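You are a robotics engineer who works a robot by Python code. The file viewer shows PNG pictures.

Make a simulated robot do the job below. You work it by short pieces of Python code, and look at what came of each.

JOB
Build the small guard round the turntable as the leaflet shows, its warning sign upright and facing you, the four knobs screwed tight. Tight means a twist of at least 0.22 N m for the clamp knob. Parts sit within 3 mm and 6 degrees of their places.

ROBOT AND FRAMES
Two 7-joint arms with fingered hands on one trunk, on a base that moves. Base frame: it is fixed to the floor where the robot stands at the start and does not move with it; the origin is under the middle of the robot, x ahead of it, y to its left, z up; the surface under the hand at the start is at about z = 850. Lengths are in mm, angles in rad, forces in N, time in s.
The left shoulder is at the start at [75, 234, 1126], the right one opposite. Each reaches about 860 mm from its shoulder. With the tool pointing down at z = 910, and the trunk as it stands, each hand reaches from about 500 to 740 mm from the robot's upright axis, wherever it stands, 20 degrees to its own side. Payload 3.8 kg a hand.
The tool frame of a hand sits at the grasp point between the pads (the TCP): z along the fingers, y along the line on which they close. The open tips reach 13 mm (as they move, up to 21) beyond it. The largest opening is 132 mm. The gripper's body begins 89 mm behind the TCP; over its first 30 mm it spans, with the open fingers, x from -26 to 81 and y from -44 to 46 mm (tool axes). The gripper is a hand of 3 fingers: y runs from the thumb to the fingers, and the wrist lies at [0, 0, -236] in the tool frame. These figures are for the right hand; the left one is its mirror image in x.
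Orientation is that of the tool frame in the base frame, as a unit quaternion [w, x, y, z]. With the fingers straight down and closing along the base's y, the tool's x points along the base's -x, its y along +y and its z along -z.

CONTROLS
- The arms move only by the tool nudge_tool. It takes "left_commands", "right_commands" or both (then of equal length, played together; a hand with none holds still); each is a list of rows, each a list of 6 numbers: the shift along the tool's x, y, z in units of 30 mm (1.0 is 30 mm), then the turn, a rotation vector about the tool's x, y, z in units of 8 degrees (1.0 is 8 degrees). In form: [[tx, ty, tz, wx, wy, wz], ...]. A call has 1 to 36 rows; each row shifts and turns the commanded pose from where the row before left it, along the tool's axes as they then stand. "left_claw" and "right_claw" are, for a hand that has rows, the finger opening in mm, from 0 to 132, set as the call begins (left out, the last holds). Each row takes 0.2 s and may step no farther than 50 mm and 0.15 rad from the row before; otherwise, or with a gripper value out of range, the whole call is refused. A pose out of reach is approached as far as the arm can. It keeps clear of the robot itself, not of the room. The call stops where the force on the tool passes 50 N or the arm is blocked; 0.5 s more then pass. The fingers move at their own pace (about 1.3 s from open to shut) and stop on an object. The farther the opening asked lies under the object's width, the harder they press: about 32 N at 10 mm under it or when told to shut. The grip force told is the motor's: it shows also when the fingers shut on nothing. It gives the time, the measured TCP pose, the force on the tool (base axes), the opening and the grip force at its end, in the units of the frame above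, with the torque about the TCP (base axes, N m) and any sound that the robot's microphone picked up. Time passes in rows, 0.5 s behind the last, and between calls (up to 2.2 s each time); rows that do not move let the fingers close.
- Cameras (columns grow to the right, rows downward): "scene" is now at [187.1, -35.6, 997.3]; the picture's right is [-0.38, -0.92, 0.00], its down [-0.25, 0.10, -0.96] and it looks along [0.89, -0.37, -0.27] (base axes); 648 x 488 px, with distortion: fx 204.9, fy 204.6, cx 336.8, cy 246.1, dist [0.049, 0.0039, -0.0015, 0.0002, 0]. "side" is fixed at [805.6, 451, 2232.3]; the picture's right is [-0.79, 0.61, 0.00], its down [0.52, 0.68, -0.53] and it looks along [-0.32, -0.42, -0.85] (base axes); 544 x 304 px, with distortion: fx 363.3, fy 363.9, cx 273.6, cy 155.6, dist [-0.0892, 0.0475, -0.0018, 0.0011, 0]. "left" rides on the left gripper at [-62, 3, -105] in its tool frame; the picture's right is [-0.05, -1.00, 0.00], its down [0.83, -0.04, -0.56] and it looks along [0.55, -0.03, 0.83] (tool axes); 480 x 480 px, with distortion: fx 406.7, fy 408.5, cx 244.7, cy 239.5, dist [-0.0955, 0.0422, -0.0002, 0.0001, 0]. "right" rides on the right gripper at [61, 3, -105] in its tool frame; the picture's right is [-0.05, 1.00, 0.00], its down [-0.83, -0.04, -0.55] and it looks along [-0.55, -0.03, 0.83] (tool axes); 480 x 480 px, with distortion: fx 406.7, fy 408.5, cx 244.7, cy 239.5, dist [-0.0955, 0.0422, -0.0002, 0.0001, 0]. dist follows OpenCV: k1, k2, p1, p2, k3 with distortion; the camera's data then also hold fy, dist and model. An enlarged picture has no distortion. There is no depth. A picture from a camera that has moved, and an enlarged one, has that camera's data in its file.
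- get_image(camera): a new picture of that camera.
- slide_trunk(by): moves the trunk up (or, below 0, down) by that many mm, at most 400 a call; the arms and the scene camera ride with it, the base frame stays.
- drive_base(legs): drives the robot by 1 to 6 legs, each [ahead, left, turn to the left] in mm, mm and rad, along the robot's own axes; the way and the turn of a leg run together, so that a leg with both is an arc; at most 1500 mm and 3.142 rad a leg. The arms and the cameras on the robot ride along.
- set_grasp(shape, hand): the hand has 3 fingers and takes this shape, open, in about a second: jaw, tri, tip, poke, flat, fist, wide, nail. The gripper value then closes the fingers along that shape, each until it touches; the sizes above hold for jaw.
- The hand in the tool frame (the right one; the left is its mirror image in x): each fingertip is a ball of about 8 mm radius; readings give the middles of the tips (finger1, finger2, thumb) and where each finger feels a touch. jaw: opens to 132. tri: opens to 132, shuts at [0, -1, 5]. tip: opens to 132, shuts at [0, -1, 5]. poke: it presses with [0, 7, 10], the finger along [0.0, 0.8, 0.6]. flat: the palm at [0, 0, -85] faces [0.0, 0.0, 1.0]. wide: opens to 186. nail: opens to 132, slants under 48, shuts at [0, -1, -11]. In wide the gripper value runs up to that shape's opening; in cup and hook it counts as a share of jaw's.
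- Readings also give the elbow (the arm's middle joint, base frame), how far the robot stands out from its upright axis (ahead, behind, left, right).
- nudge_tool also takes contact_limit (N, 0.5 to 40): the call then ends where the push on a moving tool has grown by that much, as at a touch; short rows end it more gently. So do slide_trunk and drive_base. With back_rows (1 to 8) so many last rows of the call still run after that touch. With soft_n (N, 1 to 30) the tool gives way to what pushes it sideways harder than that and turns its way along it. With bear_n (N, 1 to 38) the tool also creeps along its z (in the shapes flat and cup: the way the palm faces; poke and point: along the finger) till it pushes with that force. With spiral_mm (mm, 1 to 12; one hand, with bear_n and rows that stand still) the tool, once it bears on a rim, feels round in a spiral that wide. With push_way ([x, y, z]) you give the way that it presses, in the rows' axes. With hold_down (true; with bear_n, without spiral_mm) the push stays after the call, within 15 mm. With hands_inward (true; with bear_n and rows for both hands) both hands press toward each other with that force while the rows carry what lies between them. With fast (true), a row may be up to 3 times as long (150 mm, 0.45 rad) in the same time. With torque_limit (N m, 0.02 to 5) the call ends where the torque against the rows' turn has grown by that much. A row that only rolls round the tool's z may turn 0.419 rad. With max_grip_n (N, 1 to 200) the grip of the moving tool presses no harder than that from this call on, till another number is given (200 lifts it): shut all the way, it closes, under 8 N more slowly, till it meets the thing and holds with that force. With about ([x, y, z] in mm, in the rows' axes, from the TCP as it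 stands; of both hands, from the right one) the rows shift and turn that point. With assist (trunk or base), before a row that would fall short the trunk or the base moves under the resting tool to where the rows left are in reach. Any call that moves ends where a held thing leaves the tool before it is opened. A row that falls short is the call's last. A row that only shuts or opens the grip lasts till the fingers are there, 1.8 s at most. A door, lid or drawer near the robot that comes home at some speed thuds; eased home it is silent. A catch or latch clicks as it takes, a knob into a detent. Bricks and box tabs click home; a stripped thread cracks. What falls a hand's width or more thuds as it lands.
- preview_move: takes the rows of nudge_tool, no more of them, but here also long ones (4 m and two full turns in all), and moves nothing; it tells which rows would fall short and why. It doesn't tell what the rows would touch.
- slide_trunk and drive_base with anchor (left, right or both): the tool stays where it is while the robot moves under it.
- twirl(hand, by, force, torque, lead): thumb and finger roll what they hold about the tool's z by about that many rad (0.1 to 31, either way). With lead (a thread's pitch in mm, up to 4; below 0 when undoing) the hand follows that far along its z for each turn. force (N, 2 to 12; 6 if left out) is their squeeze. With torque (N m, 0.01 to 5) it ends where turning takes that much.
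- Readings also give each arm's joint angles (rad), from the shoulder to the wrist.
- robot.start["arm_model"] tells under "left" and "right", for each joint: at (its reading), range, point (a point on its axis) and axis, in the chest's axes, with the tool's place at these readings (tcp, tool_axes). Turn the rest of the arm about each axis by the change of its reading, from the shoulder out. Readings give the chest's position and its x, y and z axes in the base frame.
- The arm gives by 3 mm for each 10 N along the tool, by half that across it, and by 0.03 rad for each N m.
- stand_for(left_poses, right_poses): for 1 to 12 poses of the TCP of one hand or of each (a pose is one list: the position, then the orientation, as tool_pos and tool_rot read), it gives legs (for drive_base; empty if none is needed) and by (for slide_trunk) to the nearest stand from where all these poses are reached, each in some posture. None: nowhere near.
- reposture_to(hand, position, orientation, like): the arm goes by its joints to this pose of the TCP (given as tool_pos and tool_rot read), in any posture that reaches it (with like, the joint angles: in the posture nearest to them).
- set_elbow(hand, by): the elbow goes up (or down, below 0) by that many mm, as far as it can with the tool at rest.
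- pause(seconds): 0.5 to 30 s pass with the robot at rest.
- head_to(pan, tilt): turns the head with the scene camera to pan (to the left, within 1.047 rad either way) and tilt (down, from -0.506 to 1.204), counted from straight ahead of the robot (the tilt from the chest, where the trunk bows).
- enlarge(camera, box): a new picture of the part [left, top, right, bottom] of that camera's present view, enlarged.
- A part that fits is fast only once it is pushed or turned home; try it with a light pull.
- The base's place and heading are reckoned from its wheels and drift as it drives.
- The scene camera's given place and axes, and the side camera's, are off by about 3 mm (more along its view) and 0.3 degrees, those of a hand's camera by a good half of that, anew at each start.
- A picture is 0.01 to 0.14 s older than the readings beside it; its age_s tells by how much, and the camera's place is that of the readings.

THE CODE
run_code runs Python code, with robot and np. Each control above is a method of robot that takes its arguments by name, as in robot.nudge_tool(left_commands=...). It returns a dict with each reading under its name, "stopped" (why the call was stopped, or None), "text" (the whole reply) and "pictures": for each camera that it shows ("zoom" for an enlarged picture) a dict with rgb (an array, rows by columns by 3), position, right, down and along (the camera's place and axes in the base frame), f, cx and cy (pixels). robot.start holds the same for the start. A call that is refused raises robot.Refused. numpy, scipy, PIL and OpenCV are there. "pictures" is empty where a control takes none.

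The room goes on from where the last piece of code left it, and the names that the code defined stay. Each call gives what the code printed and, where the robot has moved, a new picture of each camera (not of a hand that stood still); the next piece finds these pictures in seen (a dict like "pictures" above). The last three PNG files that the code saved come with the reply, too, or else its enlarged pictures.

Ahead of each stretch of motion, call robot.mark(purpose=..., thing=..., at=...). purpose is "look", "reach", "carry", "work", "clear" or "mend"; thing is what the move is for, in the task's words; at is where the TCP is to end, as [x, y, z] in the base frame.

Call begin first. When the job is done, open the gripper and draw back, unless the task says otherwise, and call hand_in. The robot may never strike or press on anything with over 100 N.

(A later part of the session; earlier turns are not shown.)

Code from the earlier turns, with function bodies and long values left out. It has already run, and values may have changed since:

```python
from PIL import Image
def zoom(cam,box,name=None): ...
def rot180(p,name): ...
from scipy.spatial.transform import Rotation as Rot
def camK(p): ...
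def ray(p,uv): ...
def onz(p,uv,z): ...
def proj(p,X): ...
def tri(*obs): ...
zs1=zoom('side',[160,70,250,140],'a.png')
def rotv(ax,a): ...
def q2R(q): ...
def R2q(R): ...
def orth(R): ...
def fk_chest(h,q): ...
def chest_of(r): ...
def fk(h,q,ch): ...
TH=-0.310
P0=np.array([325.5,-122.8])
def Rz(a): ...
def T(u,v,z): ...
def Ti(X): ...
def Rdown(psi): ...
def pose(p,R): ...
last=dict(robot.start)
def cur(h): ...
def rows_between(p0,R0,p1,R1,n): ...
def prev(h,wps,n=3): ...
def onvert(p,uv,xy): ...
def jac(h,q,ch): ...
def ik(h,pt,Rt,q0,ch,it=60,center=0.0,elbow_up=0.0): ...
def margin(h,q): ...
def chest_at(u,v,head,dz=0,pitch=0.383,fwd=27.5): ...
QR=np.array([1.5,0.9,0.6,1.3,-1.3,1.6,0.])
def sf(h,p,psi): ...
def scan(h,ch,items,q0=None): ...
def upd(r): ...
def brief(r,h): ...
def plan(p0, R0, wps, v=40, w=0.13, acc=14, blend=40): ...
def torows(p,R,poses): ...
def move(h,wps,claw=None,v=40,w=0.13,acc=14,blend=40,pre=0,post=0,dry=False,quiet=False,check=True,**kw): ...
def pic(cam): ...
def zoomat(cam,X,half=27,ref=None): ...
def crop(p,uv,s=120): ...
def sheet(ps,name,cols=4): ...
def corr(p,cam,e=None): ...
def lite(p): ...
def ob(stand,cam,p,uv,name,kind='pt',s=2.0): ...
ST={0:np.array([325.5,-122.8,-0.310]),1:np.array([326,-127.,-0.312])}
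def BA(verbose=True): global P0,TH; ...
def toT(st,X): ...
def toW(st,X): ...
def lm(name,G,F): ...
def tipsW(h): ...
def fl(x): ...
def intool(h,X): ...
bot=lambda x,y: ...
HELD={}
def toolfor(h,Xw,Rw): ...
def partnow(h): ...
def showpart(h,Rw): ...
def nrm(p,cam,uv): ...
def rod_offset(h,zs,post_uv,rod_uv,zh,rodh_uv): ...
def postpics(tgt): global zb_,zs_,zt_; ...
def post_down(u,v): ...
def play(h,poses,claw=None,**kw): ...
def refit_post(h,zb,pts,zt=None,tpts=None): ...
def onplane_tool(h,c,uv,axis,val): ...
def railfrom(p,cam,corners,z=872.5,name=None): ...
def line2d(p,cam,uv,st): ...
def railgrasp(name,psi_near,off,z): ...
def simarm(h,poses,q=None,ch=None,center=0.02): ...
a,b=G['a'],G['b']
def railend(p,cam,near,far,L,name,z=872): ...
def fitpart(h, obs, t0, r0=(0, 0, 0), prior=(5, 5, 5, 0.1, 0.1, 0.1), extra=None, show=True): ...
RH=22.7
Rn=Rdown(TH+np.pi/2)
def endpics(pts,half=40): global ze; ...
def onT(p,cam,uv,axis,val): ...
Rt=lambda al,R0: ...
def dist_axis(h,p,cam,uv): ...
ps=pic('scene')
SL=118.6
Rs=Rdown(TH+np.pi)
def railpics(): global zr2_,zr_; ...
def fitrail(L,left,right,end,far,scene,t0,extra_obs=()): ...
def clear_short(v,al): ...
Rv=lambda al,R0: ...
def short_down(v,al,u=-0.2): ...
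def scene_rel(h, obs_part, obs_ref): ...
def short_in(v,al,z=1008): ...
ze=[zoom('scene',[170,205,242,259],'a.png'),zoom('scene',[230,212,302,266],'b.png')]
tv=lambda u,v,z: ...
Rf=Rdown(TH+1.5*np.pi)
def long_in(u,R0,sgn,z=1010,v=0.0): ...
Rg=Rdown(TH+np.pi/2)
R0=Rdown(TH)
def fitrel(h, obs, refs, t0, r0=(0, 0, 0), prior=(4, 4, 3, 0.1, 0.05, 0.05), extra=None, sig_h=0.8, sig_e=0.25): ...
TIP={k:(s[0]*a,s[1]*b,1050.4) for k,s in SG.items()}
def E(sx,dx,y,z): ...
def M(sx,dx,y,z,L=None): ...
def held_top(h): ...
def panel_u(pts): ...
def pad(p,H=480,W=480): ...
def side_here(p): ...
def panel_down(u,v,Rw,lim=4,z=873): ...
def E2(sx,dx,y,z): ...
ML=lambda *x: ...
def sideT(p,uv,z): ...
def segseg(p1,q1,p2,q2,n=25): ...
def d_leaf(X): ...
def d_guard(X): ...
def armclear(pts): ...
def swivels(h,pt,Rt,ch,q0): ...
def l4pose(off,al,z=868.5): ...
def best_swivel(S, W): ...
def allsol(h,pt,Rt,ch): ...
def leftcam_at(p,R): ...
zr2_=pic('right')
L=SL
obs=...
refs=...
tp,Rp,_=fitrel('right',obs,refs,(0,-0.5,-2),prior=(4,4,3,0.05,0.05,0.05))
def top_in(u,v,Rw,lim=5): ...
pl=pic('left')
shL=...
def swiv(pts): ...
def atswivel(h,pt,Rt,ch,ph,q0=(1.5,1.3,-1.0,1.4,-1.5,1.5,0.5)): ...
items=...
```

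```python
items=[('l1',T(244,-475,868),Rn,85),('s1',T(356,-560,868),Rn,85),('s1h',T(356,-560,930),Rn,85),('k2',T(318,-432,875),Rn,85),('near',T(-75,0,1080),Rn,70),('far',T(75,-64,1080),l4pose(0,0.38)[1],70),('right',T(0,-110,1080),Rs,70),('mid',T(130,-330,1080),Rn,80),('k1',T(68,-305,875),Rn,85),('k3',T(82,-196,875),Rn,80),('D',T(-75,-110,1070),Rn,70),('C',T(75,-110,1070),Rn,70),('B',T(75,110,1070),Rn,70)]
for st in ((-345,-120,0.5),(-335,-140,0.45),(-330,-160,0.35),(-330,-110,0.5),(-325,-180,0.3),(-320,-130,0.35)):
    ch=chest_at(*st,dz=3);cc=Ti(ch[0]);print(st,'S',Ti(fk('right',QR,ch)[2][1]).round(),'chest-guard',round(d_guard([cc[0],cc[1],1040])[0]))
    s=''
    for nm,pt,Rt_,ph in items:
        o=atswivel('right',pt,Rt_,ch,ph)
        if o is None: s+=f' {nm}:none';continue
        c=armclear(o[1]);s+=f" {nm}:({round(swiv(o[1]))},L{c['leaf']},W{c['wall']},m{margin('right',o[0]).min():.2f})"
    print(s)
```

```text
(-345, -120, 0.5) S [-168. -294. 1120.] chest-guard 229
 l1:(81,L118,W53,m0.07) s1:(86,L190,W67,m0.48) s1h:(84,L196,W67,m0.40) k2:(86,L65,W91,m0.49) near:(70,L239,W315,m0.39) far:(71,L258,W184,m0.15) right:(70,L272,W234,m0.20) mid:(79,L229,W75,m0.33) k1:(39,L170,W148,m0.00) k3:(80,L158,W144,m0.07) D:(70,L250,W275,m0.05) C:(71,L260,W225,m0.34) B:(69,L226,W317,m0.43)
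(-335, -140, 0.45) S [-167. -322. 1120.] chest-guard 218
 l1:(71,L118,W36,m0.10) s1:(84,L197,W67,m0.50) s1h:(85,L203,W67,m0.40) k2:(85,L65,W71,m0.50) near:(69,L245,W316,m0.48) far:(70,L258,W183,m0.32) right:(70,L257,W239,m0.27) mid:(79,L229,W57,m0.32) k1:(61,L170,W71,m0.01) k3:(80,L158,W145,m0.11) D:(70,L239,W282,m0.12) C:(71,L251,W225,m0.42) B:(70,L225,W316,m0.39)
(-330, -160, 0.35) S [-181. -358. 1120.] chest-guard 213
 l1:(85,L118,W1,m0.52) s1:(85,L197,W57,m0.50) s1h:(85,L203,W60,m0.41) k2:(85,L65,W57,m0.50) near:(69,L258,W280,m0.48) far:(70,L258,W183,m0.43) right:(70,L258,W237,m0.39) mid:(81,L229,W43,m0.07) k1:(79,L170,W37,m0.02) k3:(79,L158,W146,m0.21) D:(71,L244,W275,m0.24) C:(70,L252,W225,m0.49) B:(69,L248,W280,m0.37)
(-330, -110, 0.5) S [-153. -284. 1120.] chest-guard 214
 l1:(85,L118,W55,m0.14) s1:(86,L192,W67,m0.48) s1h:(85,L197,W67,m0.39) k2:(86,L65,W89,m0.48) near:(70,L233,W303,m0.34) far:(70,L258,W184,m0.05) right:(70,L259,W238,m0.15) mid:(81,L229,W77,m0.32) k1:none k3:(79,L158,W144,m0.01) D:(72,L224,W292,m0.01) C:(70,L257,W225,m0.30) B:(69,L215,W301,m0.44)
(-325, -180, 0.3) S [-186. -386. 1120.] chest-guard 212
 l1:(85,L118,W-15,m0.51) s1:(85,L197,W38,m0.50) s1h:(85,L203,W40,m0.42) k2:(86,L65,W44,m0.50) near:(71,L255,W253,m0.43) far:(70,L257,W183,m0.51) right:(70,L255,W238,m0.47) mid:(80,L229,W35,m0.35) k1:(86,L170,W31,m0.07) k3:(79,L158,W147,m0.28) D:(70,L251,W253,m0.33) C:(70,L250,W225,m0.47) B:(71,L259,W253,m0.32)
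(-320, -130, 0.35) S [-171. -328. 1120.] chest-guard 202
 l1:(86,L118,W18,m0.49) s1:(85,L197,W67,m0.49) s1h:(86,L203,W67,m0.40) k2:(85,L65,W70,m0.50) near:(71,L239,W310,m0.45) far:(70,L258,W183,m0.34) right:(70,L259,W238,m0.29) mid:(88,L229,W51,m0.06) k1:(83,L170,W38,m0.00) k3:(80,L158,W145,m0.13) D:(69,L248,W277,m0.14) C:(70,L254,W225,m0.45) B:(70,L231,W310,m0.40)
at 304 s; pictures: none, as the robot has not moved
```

```python
def robotpose(): x,y,hd=last['robot x, y, heading'];t=Ti([x,y,0]);return np.array([t[0],t[1],hd-TH])
def carry_frame(p,R,s0,s1):
    d=Rz(s1[2]-s0[2]);return T(s1[0],s1[1],0)+d@(p-T(s0[0],s0[1],0)),d@R
def leg(s0,s1):
    th=s1[2]-s0[2];d=Rz(-s0[2]-th/2)[:2,:2]@(np.array(s1[:2])-s0[:2])/np.sinc(th/2/np.pi);return [float(d[0]),float(d[1]),float(th)]
def arc(s0,lg,t):
    th=lg[2]*t;d=Rz(s0[2]+th/2)[:2,:2]@np.array(lg[:2])*t*np.sinc(th/2/np.pi);return np.array([s0[0]+d[0],s0[1]+d[1],s0[2]+th])
s1p=robotpose();s2b=np.array([-312,-280,0.8]);lg=leg(s1p,s2b);print(s1p,lg)
AL=0.38;Rl=l4pose(0,AL)[1]
pride,Rride=carry_frame(T(362,-224,1170),Rl,s2b,s1p);print('ride pose',Ti(pride))
p,R=cur('right')
wps=[(p+[0,0,60],R,20),(T(30,-150,1130),Rdown(TH+2.2),60),(pride,Rride)]
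poses=move('right',wps,dry=True,w=0.145,v=42)
sim=simarm('right',poses);qr=sim[-1][0];print('q ride',qr,swiv(sim[-1][2]),armclear(sim[-1][2]))
ql=np.array(last['left_joint angles']);pl_,Rl_=cur('left')
for t in np.linspace(0,1,6):
    s=arc(s1p,lg,t);ch=chest_at(*s,dz=3);pr_,_,pts,_=fk('right',qr,ch);ql,e1,e2,ptl=ik('left',pl_,Rl_,ql,ch,it=20,center=0.02)
    print(s.round(2),'R tcp',Ti(pr_).round(),armclear(pts),'| L',round(e1,1),margin('left',ql).min().round(2),'elbow',Ti(ptl[3]).round())
ch=chest_at(*s2b,dz=3)
for ph in (65,80,95):
    s=''
    for z,u in ((1170,362),(1120,385),(1060,395),(1000,398),(950,400),(900,401),(868,401)):
        o=atswivel('right',T(u,-224,z),Rl,ch,ph);c=armclear(o[1]);s+=f" z{z}:({round(swiv(o[1]))},L{c['leaf']},m{margin('right',o[0]).min():.2f})"
    print(ph,s)
```

```text
[-402.11  -22.87   -0.  ] [-17.13899065957196, -279.40314402539985, 0.8033163025275755]
ride pose [ 106.16 -469.04 1170.  ]
21 rows every row is in reach
q ride [ 2.37  1.71 -1.54  1.31 -1.09  1.7   1.  ] 96.05236228006865 {'leaf': 394, 'guard': 231, 'wall': 97}
[-402.11  -22.87   -0.  ] R tcp [ 105. -470. 1165.] {'leaf': 391, 'guard': 232, 'wall': 96} | L 0.0 0.27 elbow [-208.  484. 1257.]
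[-401.23  -78.79    0.16] R tcp [ 171. -439. 1165.] {'leaf': 337, 'guard': 225, 'wall': 75} | L 0.0 0.28 elbow [-248.  436. 1262.]
[-391.42 -133.85    0.32] R tcp [ 231. -398. 1165.] {'leaf': 290, 'guard': 221, 'wall': 67} | L 0.0 0.28 elbow [-275.  381. 1264.]
[-372.92 -186.62    0.48] R tcp [ 284. -348. 1165.] {'leaf': 253, 'guard': 219, 'wall': 73} | L 0.0 0.28 elbow [-290.  323. 1264.]
[-346.22 -235.76    0.64] R tcp [ 328. -290. 1165.] {'leaf': 221, 'guard': 221, 'wall': 92} | L 0.0 0.27 elbow [-292.  260. 1261.]
[-312.  -280.     0.8] R tcp [ 362. -226. 1165.] {'leaf': 183, 'guard': 225, 'wall': 59} | L 0.0 0.25 elbow [-280.  195. 1256.]
65  z1170:(84,L205,m0.05) z1120:(75,L175,m0.07) z1060:(69,L133,m0.06) z1000:(65,L88,m0.10) z950:(65,L50,m0.40) z900:(65,L24,m0.72) z868:(65,L18,m0.88)
80  z1170:(84,L205,m0.05) z1120:(80,L171,m0.20) z1060:(80,L125,m0.60) z1000:(80,L78,m0.71) z950:(80,L44,m0.78) z900:(81,L23,m0.84) z868:(79,L24,m0.90)
95  z1170:(95,L187,m0.32) z1120:(95,L150,m0.38) z1060:(95,L107,m0.45) z1000:(95,L66,m0.53) z950:(95,L36,m0.61) z900:(96,L22,m0.66) z868:(96,L28,m0.70)
at 304 s; pictures: scene, side
```

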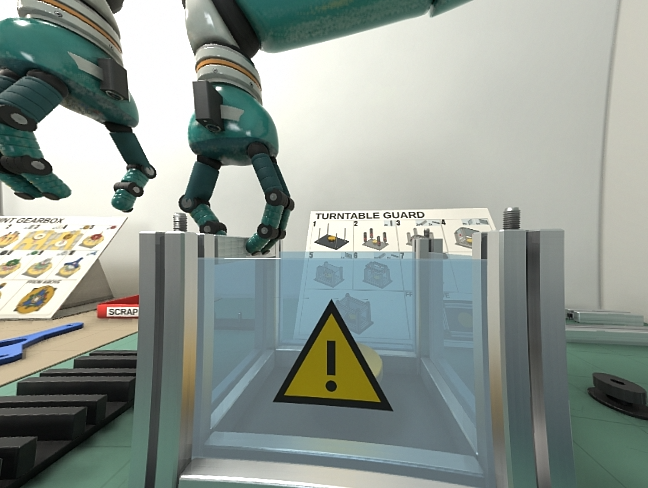

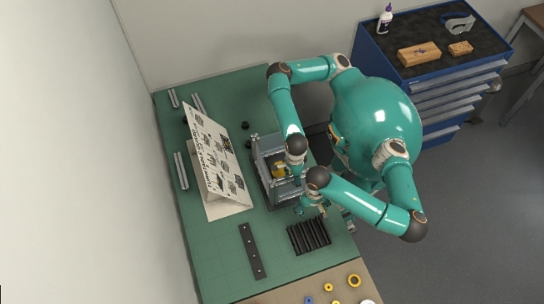

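```python
robot.mark(purpose='reach',thing='long upper rail behind the leaflet',at=fl(T(401,-224,868)))
r=move('right',wps,claw=38,pre=2,w=0.145,v=42,acc=11)
pts=fk('right',r['right_joint angles'],chest_of(r))[2];print(swiv(pts),armclear(pts))
zoom('scene',[130,200,560,300],'a.png')
```

```text
t=310.3 stop=None pos=[278.5, -605.9, 1169.0] T=[ 109.  -469.8 1169. ] F=[-1.0, 0.2, -0.2] M=[0.03, 0.02, 0.0] w=37.7 g=0.1
   q=[2.41, 1.702, -1.613, 1.304, -1.077, 1.682, 0.988] elbowT=[-224. -537. 1260.] tips=[[12.4, 26.9, 4.9], [-11.8, 26.8, 5.0], [0.3, -27.3, 4.9]] chest=[-39.5, -29.5, 1119.6]
   right joints allow a turn about the tool's z of: [1.92, -4.014]
94.5186284132555 {'leaf': 392, 'guard': 233, 'wall': 98}
at 310 s; pictures: scene, right, side, a.png
```

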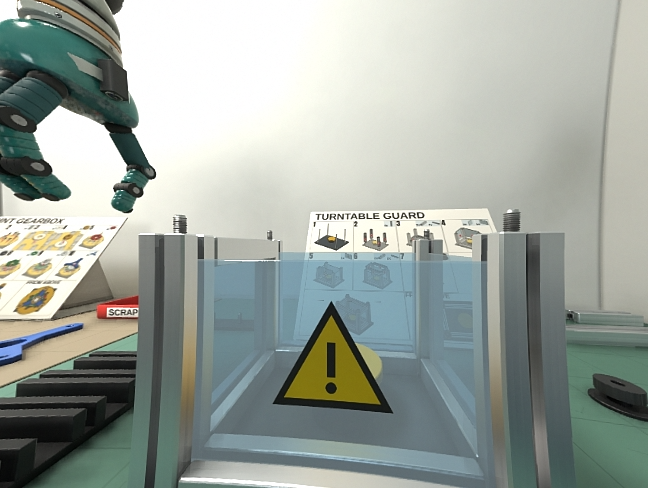

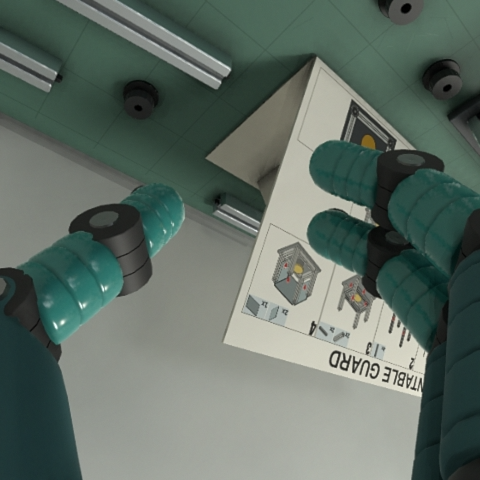

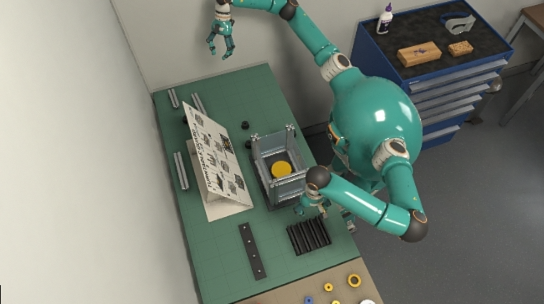

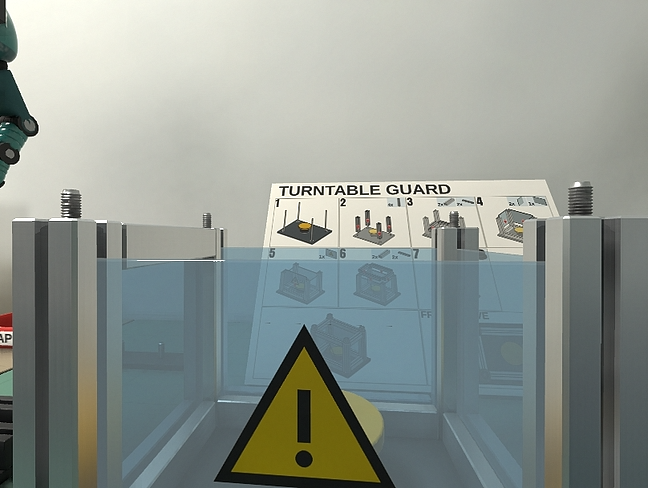

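```python
pr=pic('right')
shq=sheet([zoom('right',[100,60,180,140]),zoom('right',[190,170,270,250]),zoom('right',[185,300,265,380])],'a.png',3)
pr_ride=pr
r=upd(robot.drive_base(legs=[leg(robotpose(),s2b)],anchor='left'))
brief(r,'right');brief(r,'left');print(robotpose(),r['stands out'])
```

```text
t=316.9 stop=None pos=[594.2, -459.5, 1169.0] T=[ 362.7 -231.6 1169. ] F=[-0.3, 0.6, -0.6] M=[0.01, -0.02, 0.02] w=37.7 g=0.0
   q=[2.41, 1.7, -1.613, 1.302, -1.079, 1.682, 0.986] elbowT=[ 175. -515. 1260.] tips=[[12.4, 26.9, 4.9], [-11.8, 26.8, 5.0], [0.3, -27.3, 4.9]] chest=[-38.8, -282.1, 1120.9]
t=316.9 stop=None pos=[408.9, 132.8, 1084.6] T=[   0.7  272.5 1084.6] F=[0.1, -0.4, 1.0] M=[0.0, 0.01, -0.01] w=44.4 g=0.1
   q=[2.239, 0.827, -1.497, 0.946, -1.236, 1.766, -0.182] elbowT=[-281.  194. 1254.] tips=[[-12.0, 30.2, 5.4], [11.9, 29.2, 4.8], [-0.9, -31.5, 4.5]] chest=[-38.8, -282.1, 1120.9]
[-311.69 -278.82    0.79] [682.0, 280.0, 381.0, 584.0]
at 317 s; pictures: scene, right, left, side, a.png
```

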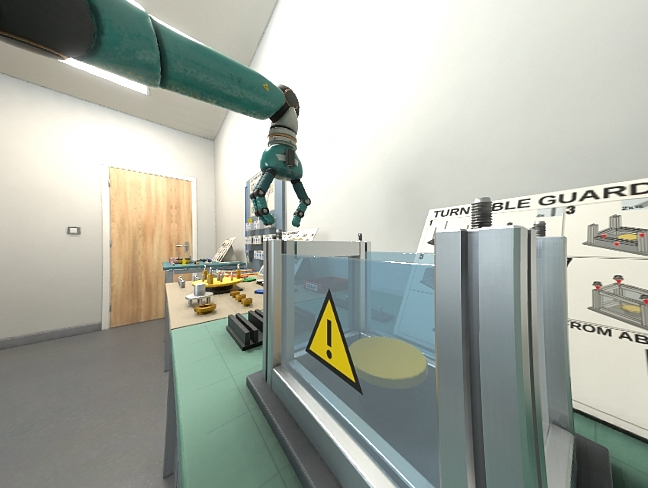

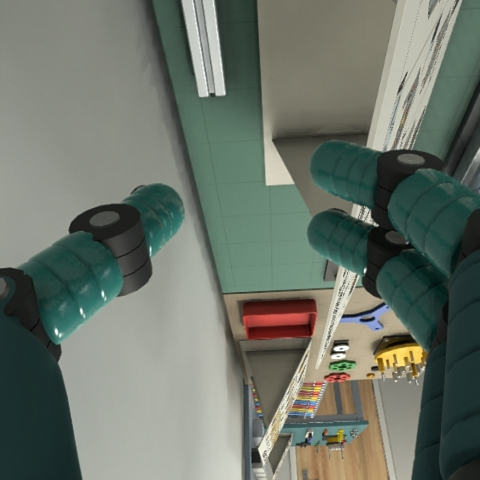

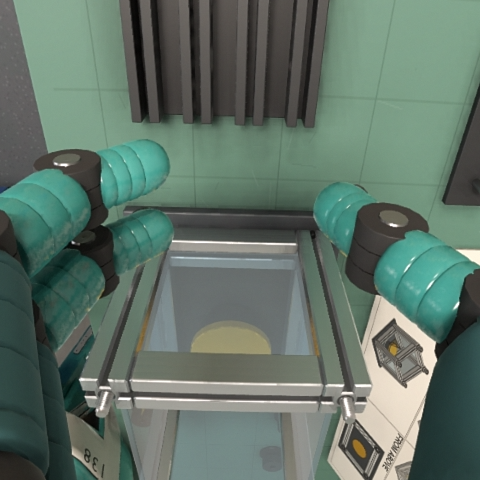

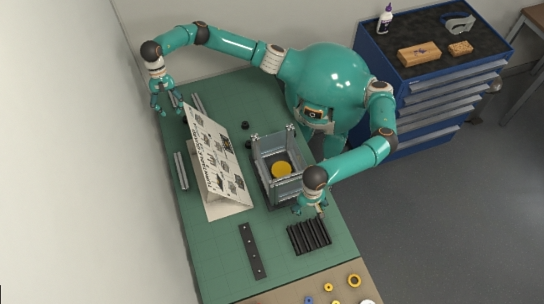

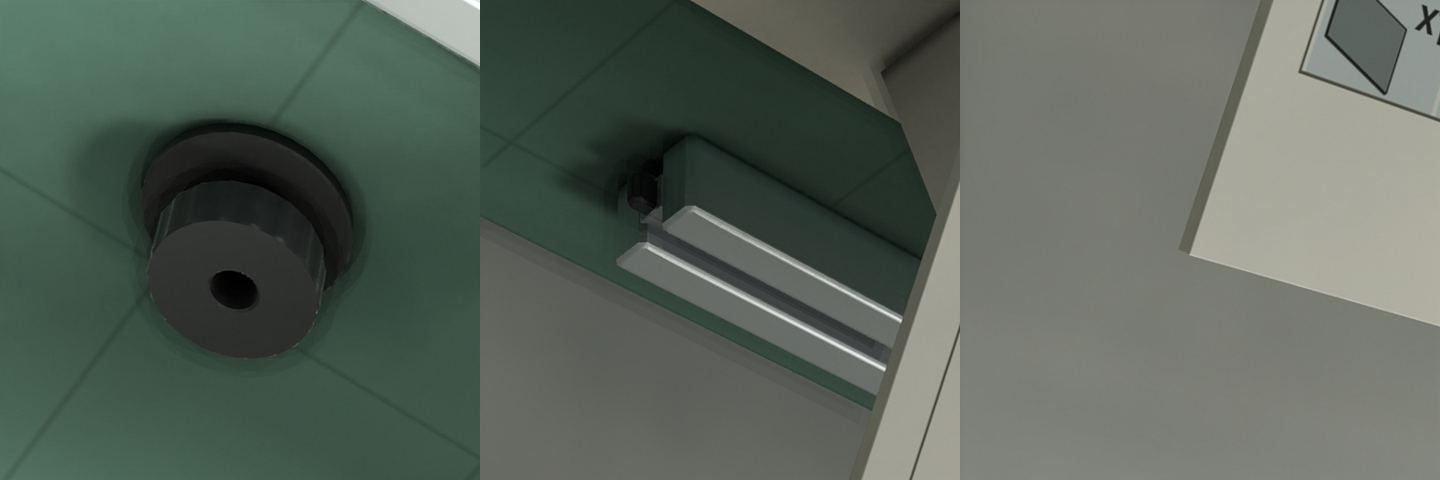

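```python
print('k2',onT(shq[0],'right',(234,290),2,874),'l4 end',onT(shq[1],'right',(693,207),2,872.5),onT(shq[1],'right',(617,264),2,872.5),'l4 side',onT(shq[1],'right',(900,321),2,872.5),onT(shq[1],'right',(877,396),2,872.5))
print('table edge',onT(shq[1],'right',(481,218),2,850),onT(shq[1],'right',(871,411),2,850),'rib foot',onT(shq[1],'right',(881,72),2,852),'sheet edge',onT(shq[1],'right',(800,62),2,852))
X,e=tri((corr(shq[2],'right'),(1190,254)),(side_here(corr(zs1,'side')),(174,138)));print('leaflet corner',Ti(X),e)
print('l1 end',[onT(pr_ride,'right',uv,2,872.5).round(1) for uv in [(231,68),(218,88)]],'s1 end',[onT(pr_ride,'right',uv,2,872.5).round(1) for uv in [(57,73),(48,92)]])
def tippics(cams):
    out={};ps=[];keys=[]
    for cam,ks in cams.items():
        ref=pic(cam)
        for k in ks:
            X=T(*TIP[k]);z=zoomat(cam,X,half=40 if cam!='scene' else 30,ref=ref);ps.append(crop(z,proj(corr(z,cam),X)[0],160));keys.append((cam,k))
    return dict(zip(keys,sheet(ps,'a.png',3)))
tp_=tippics({'scene':'ABCD','left':'AB'})
zq=zoom('right',[150,0,310,160],'b.png')
```

```text
k2 [ 321.59 -430.81  874.  ] l4 end [ 389.49 -252.45  872.5 ] [ 418.48 -252.88  872.5 ] l4 side [ 390.7  -183.72  872.5 ] [ 418.81 -165.74  872.5 ]
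table edge [ 448.77 -273.73  850.  ] [ 448.37 -139.76  850.  ] rib foot [ 341.86 -234.54  852.  ] sheet edge [ 351.62 -251.31  852.  ]
leaflet corner [ 310.17 -317.6  1115.14] [1. 1.]
l1 end [array([ 219.7, -383.8,  872.5]), array([ 246.5, -379.1,  872.5])] s1 end [array([ 337.6, -516.7,  872.5]), array([ 365.9, -515.6,  872.5])]
at 317 s; pictures: a.png, b.png
```

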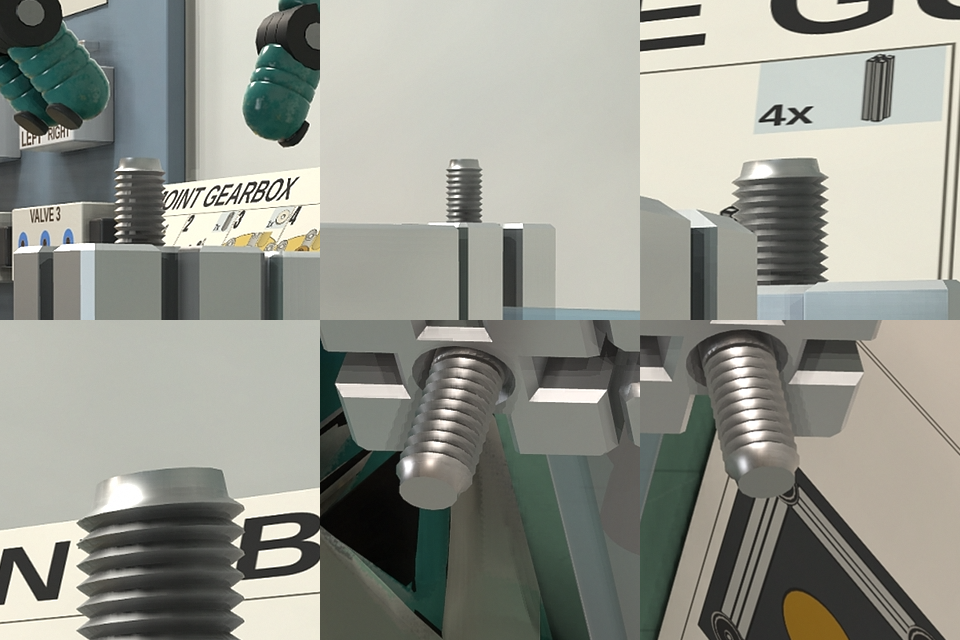

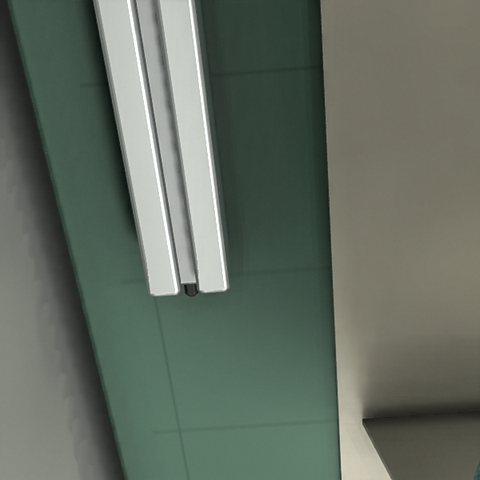

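```python
import inspect
TH1,P01=TH,P0.copy()
ST[2]=ST[1].copy()
for (cam,k),uv in {('scene','A'):(141,159),('scene','B'):(464,160),('scene','C'):(780,161),('scene','D'):(160,478),('left','A'):(428,493),('left','B'):(766,482)}.items():
    ob(2,cam,tp_[cam,k],uv,k+'.tip')
BA()
def redef():
    global Rn,Rg,Rs,Rf,R0,Rl
    Rn=Rdown(TH+np.pi/2);Rg=Rn.copy();Rs=Rdown(TH+np.pi);Rf=Rdown(TH+1.5*np.pi);R0=Rdown(TH);Rl=rotv(Rz(TH)@np.array([1.,0,0]),AL)@Rn
redef()
print(TH,P0,robotpose(),Ti(cur('right')[0]),Ti(cur('left')[0]))
print([onT(zq,'right',uv,2,872.5).round(1) for uv in [(149,293),(229,290),(93,0),(197,0)]])
print([onT(zq,'right',uv,2,850).round(1) for uv in [(8,0),(122,480),(319,0),(340,480)]])
```

```text
{'a': 75.0, 'b': 109.8, 'zt': 1050.5, 'zs': 1036.4, 'zp': 862.6, 'pin': 11.8, 'zpin': 868.6}
scene [ 0.79 -0.81 -4.89] [-1.69  0.67 -0.03] +- [0.43 0.61 0.35]
left [-0.21  1.13  2.41] [-1.3   1.98  1.43] +- [0.35 0.41 0.57]
right [-0.23 -0.2   2.79] [ 0.25 -1.2  -1.85] +- [0.68 0.74 1.06]
side [ 0.15  0.11 -1.54] [ 0.21  0.43 -1.38] +- [1.87 1.88 3.18]
stand 0 [ 323.65 -122.69] -0.3125 +- [0.33 0.33] 0.0013
stand 1 [ 322.65 -125.26] -0.3196 +- [0.29 0.32] 0.0008
stand 2 [ 319.84 -124.18] -0.3071 +- [0.45 0.34] 0.002
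P1 [ 220.14  179.81 1032.66] +- [0.38 0.41 0.72]
P2 [ 220.25  240.2  1032.54] +- [0.41 0.59 0.77]
P3 [ 221.35  300.68 1032.99] +- [0.43 0.6  0.78]
k1 [  67.54 -304.72  874.13] +- [0.49 0.5  0.7 ]
k3 [  82.38 -196.5   873.97] +- [0.56 0.66 0.82]
big residuals [(1, 'left', 'B.base', array([ 0.46, -0.92])), (0, 'left', 'D.base', array([-1.01,  0.34])), (0, 'side', 'C.tip', array([-1.12, -0.88])), (0, 'side', 'A.tip', array([ 0.64, -0.83])), (0, 'side', 'P2', array([0.87, 1.06])), (0, 'side', 'P3', array([-0.45,  1.13])), (1, 'left', 'C.tip', array([ 0.88, -0.56])), (1, 'left', 'B.tip', array([-1.1 ,  0.78])), (1, 'left', 'A.base', array([-0.52, -0.86])), (1, 'left', 'A.pu', array([-0.03, -0.91])), (1, 'left', 'A.base', array([-0.07,  1.5 ])), (1, 'left', 'A.pu', array([0.17, 1.35])), (1, 'left', 'A.tip', array([1.41, 0.16])), (2, 'left', 'A.tip', array([ 0.81, -0.45]))]
-0.3071377443961235 [ 319.84 -124.18] [-312.07 -275.46    0.78] [ 362.9  -236.68 1169.  ] [   7.2   271.88 1084.6 ]
[array([419.4, -67. , 872.5]), array([390. , -66. , 872.5]), array([ 419.7, -168.2,  872.5]), array([ 388.9, -165.9,  872.5])]
[array([ 450. , -160.4,  850. ]), array([451.5,  46.6, 850. ]), array([ 352.4, -153.1,  850. ]), array([351.5,  55. , 850. ])]
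at 317 s; pictures: none, as the robot has not moved
```

```python
p,R=cur('right')
print(Rot.from_matrix(R@Rl.T).as_rotvec())
wps=[(T(385,-230,1120),Rl),(T(396,-228,1060),Rl),(T(402,-226,960),Rl)]
poses=move('right',wps,v=30,acc=10,dry=True)
full=poses+plan(*poses[-1],[(T(402,-224.5,868.5),Rl)],15)
for (pp,RR),(q,e,pts) in zip(full,simarm('right',full)):
    print(Ti(pp).round(0),round(e,1),armclear(pts),Ti(pts[3]).round(0),q.round(2))
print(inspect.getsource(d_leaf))
pr=pic('right');Image.fromarray(pr['rgb']).save('a.png')
ps=zoomat('side',T(380,-200,1000),half=250);Image.fromarray(ps['rgb']).save('b.png')
```

```text
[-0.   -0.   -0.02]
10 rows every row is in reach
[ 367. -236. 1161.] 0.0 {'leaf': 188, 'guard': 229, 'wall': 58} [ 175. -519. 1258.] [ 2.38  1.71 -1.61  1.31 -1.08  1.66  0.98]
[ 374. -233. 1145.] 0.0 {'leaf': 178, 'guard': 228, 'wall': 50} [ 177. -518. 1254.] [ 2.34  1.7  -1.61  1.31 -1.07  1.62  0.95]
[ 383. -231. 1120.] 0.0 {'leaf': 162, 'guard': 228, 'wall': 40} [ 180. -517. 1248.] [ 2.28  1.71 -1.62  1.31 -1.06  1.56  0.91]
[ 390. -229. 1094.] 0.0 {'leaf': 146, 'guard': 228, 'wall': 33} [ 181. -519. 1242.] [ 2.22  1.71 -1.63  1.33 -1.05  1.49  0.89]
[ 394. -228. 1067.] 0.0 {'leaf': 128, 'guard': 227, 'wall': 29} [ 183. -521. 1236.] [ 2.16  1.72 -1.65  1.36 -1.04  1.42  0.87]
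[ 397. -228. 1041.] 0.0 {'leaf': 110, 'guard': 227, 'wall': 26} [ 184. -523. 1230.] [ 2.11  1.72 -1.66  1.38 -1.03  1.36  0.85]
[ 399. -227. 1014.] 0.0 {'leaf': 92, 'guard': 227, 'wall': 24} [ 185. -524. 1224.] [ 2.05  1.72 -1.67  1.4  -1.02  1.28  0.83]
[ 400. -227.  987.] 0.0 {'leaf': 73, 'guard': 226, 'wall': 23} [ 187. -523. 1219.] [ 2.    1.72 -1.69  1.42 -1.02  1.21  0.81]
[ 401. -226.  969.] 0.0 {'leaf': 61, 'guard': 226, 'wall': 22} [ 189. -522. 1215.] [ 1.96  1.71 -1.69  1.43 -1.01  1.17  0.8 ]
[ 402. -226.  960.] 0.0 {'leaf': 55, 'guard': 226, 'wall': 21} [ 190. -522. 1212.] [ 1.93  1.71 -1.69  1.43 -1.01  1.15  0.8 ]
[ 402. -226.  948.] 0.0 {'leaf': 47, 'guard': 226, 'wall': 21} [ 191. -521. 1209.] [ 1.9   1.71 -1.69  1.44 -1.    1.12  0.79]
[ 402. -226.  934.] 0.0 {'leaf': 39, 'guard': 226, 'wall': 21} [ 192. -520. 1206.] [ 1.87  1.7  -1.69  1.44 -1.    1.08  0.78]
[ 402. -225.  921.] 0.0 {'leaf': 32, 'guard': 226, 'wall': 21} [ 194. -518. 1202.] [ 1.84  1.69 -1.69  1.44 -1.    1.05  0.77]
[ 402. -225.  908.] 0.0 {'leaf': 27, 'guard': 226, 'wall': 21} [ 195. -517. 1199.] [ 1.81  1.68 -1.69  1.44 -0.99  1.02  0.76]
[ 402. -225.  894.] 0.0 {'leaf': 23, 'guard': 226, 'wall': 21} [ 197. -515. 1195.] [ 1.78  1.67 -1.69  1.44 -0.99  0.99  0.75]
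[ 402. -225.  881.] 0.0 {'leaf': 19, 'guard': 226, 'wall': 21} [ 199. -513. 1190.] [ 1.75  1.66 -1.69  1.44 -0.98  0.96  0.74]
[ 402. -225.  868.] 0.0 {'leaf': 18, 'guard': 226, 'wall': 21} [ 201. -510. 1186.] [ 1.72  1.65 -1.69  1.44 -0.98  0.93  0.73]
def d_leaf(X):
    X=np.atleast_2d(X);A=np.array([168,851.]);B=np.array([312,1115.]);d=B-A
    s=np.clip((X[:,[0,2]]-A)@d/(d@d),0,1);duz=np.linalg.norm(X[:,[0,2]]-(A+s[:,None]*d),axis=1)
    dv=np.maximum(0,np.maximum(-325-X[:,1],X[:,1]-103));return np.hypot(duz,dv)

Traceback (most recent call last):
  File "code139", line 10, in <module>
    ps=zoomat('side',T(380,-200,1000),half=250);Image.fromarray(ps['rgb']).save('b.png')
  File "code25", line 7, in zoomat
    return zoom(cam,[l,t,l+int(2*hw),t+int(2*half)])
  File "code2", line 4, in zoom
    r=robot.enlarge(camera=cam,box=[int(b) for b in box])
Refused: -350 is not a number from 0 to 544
at 317 s; pictures: scene, side, a.png
```

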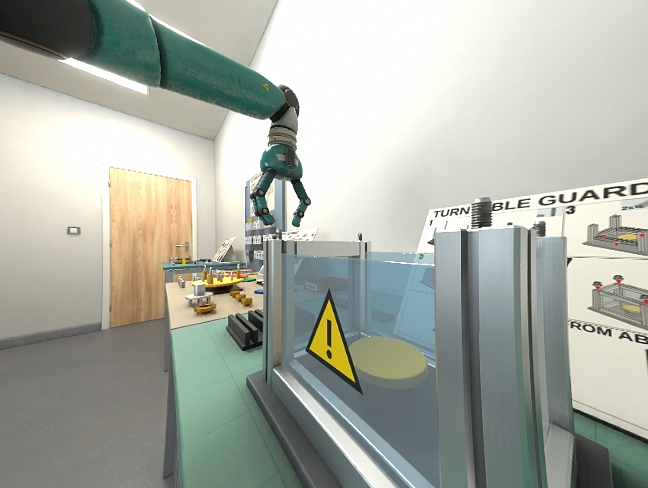

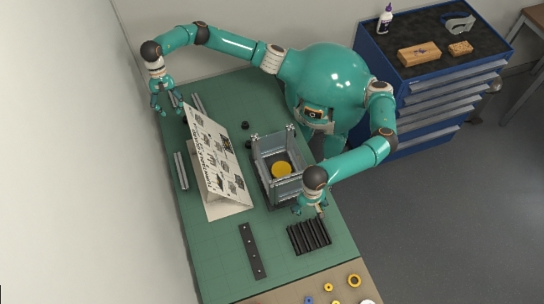

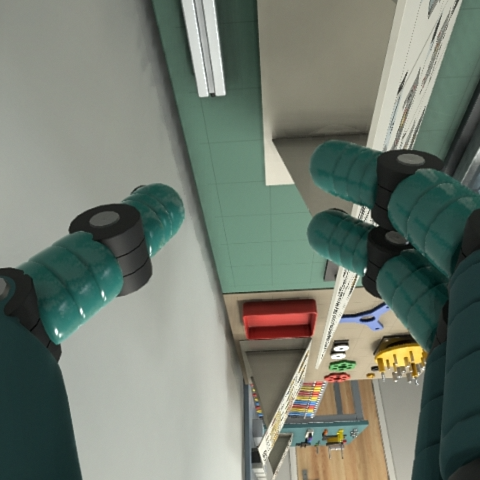

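```python
robot.mark(purpose='reach',thing='long upper rail',at=T(402,-224.5,868.5).tolist())
r=move('right',[(T(385,-230,1120),Rl),(T(394,-228,1060),Rl),(T(398,-226,925),Rl)],v=30,acc=10)
print(Ti(cur('right')[0]),Rot.from_matrix(cur('right')[1]@Rl.T).as_rotvec())
print(armclear(simarm('right',[cur('right')])[0][2]))
zr2_=pic('right')
zs_=zoom('side',[130,60,250,200],'b.png')
```

```text
t=319.5 stop=None pos=[630.1, -459.8, 925.6] T=[ 397.2 -226.1  925.6] F=[0.3, -0.4, 0.8] M=[-0.02, -0.04, 0.0] w=37.7 g=0.0
   q=[1.904, 1.689, -1.772, 1.445, -0.974, 1.047, 0.757] elbowT=[ 191. -518. 1211.] tips=[[12.4, 26.9, 4.9], [-11.8, 26.8, 5.0], [0.3, -27.3, 4.9]] chest=[-41.0, -282.3, 1121.9]
   right joints allow a turn about the tool's z of: [2.269, -3.84]
[ 397.21 -226.12  925.6 ] [-0.    0.01  0.01]
{'leaf': 34, 'guard': 228, 'wall': 24}
at 319 s; pictures: scene, right, side, b.png
```

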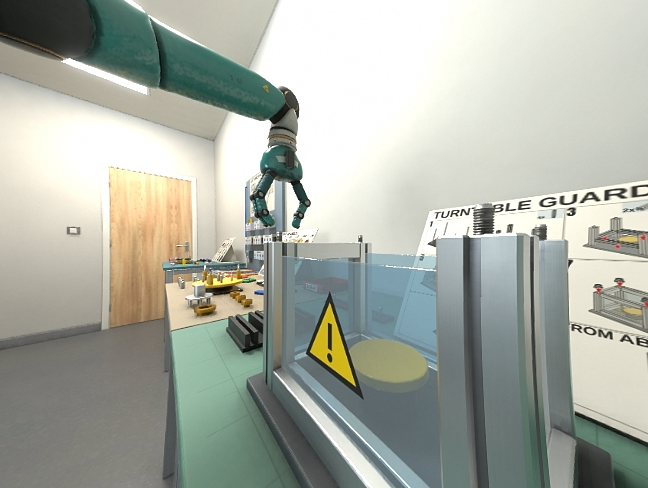

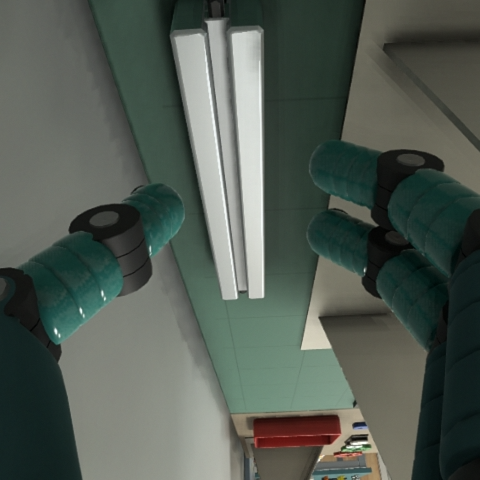

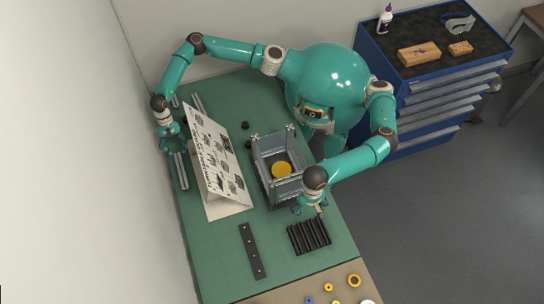

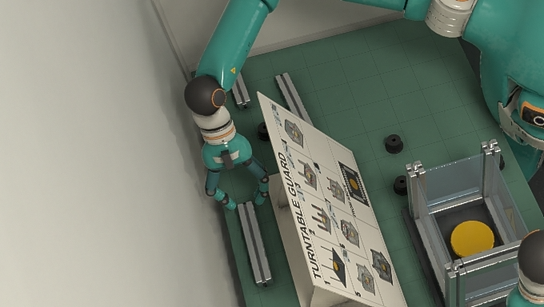

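```python
za=zoom('right',[150,0,290,140],'a.png');zb=zoom('right',[190,240,290,340],'b.png')
print([onT(zr2_,'right',uv,2,872.5).round(1) for uv in [(170,31),(263,28),(222,299),(264,298)]])
print([onT(zr2_,'right',uv,2,850).round(1) for uv in [(90,0),(230,414),(365,0),(301,349),(385,45)]])
```

```text
[array([ 418.6, -252.5,  872.5]), array([ 389.2, -251.7,  872.5]), array([418.7, -64.8, 872.5]), array([389.7, -63.8, 872.5])]
[array([ 448.8, -254.1,  850. ]), array([449.3, 429.2, 850. ]), array([ 351.7, -248.7,  850. ]), array([349.3, 107.3, 850. ]), array([ 340.6, -231.2,  850. ])]
at 319 s; pictures: a.png, b.png
```

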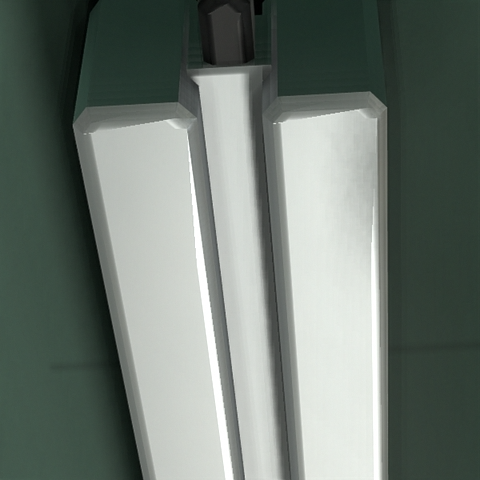

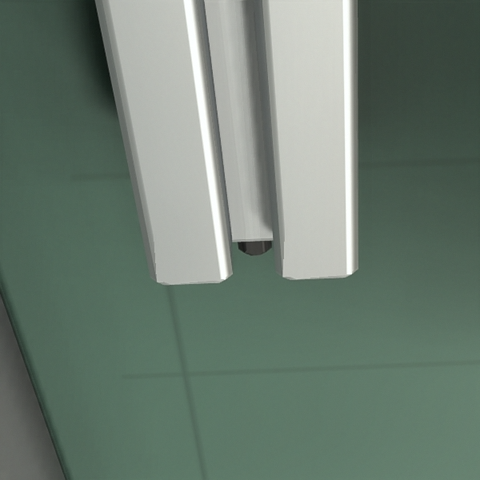

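```python
print([onT(za,'right',uv,2,872.5).round(1) for uv in [(73,108),(387,92)]],[onT(zb,'right',uv,2,872.5).round(1) for uv in [(153,285),(359,276)]])
robot.mark(purpose='reach',thing='long upper rail',at=T(402.5,-221,868.5).tolist())
r=move('right',[(T(402.5,-222,895),Rl),(T(402.5,-221,868.5),Rl)],v=5,acc=3,contact_limit=4)
print(Ti(cur('right')[0]),Rot.from_matrix(cur('right')[1]@Rl.T).as_rotvec())
print(armclear(simarm('right',[cur('right')])[0][2]))
zs_=zoom('side',[130,60,250,200],'b.png')
```

```text
[array([ 418.6, -252.6,  872.5]), array([ 389. , -252.5,  872.5])] [array([418.9, -63.7, 872.5]), array([389.1, -63.9, 872.5])]
t=322.5 stop=None pos=[636.9, -456.7, 869.6] T=[ 402.8 -221.1  869.6] F=[0.5, 0.2, 2.4] M=[0.02, 0.07, -0.01] w=38.2 g=0.0
   q=[1.784, 1.627, -1.784, 1.417, -0.946, 0.911, 0.712] elbowT=[ 200. -504. 1193.] tips=[[12.4, 26.9, 4.9], [-11.8, 26.8, 5.0], [0.3, -27.3, 4.9]] chest=[-41.2, -282.3, 1121.9]
   right_touch: [[16.1, 26.0, 13.9], -, -]
   right joints allow a turn about the tool's z of: [2.443, -3.665]
[ 402.75 -221.11  869.6 ] [ 0. -0.  0.]
{'leaf': 15, 'guard': 228, 'wall': 20}
at 323 s; pictures: scene, right, side, b.png
```

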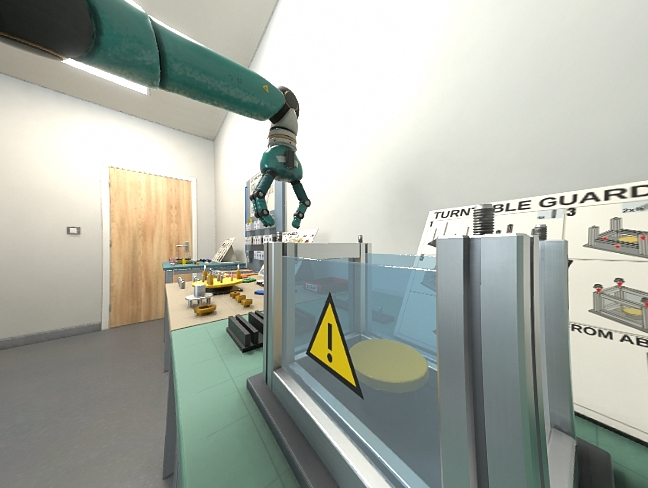

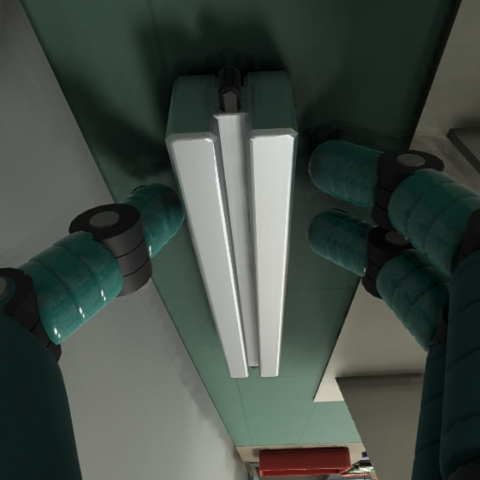

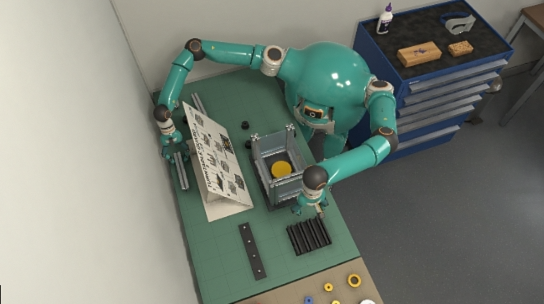

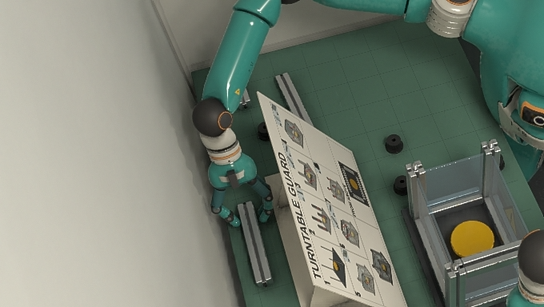

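```python
p,R=cur('right')
robot.mark(purpose='reach',thing='long upper rail',at=p.tolist())
r=upd(robot.nudge_tool(right_commands=[[0.]*6]*3,right_claw=0,max_grip_n=32));brief(r,'right')
zr2_=pic('right')
print([onT(zr2_,'right',uv,2,872.5).round(1) for uv in [(170,31),(263,28),(222,299),(264,298)]])
```

```text
t=324.0 stop=None pos=[636.6, -456.1, 869.6] T=[ 402.3 -220.6  869.6] F=[0.6, 1.1, -0.1] M=[0.01, 0.01, 0.02] w=27.3 g=22.5
   q=[1.782, 1.625, -1.784, 1.417, -0.944, 0.911, 0.712] elbowT=[ 200. -504. 1193.] tips=[[12.5, 18.4, 4.8], [-11.7, 18.0, 4.4], [0.2, -23.3, 3.0]] chest=[-41.0, -282.2, 1121.8]
   right_touch: [[11.5, 14.3, 5.3], [-10.9, 13.4, 5.6], [0.3, -17.0, 2.5]]
   right joints allow a turn about the tool's z of: [2.443, -3.665]
[array([ 412.1, -278. ,  872.5]), array([ 395.8, -277.5,  872.5]), array([ 412.7, -173.1,  872.5]), array([ 396.6, -172.8,  872.5])]
at 324 s; pictures: scene, right, side
```

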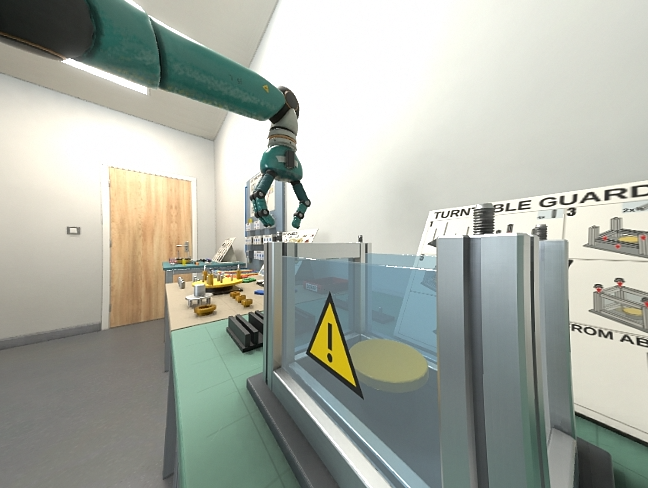

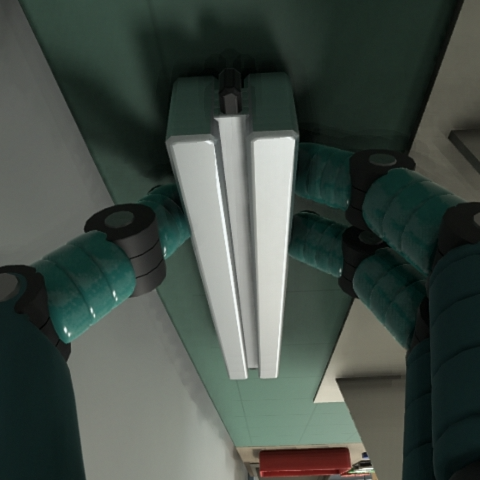

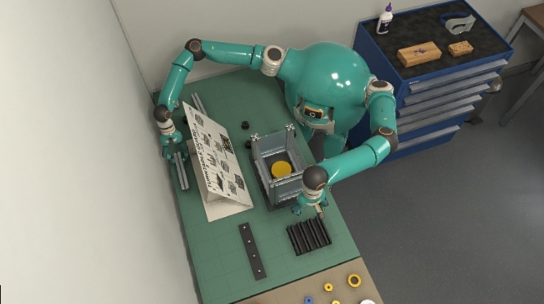

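```python
p,R=cur('right')
Xb=T(403.9,-158.2,850);HELD['right']=(R.T@(Xb-p),R.T@Rn);print(HELD['right'][0])
robot.mark(purpose='carry',thing='long upper rail',at=T(75,-62,1031).tolist())
r=move('right',[(T(401,-222,905),R)],v=10,acc=3,pre=1)
zr2_=pic('right')
c=corr(zr2_,'right');X,Rp=partnow('right')
print([proj(c,X+Rp@np.array([sx*94.25,sy*15,-RH]))[0].round(0) for sx in (1,-1) for sy in (-1,1)])
```

```text
[-50.63  -1.65  41.44]
t=325.7 stop=None pos=[634.5, -456.8, 904.5] T=[ 400.5 -221.9  904.5] F=[-0.3, 0.5, -1.6] M=[-0.09, 0.02, 0.01] w=26.5 g=31.8
   q=[1.84, 1.669, -1.754, 1.445, -0.983, 0.983, 0.763] elbowT=[ 195. -512. 1201.] tips=[[12.5, 18.4, 4.8], [-11.7, 18.0, 4.4], [0.2, -23.3, 3.0]] chest=[-40.8, -282.3, 1121.9]
   right_touch: [[11.9, 13.2, 3.9], [-11.2, 12.3, 4.8], [0.0, -17.8, 3.5]]
   right joints allow a turn about the tool's z of: [2.269, -3.84]
[array([169., 145.]), array([302., 139.]), array([231., 380.]), array([280., 378.])]
at 326 s; pictures: scene, right, side
```

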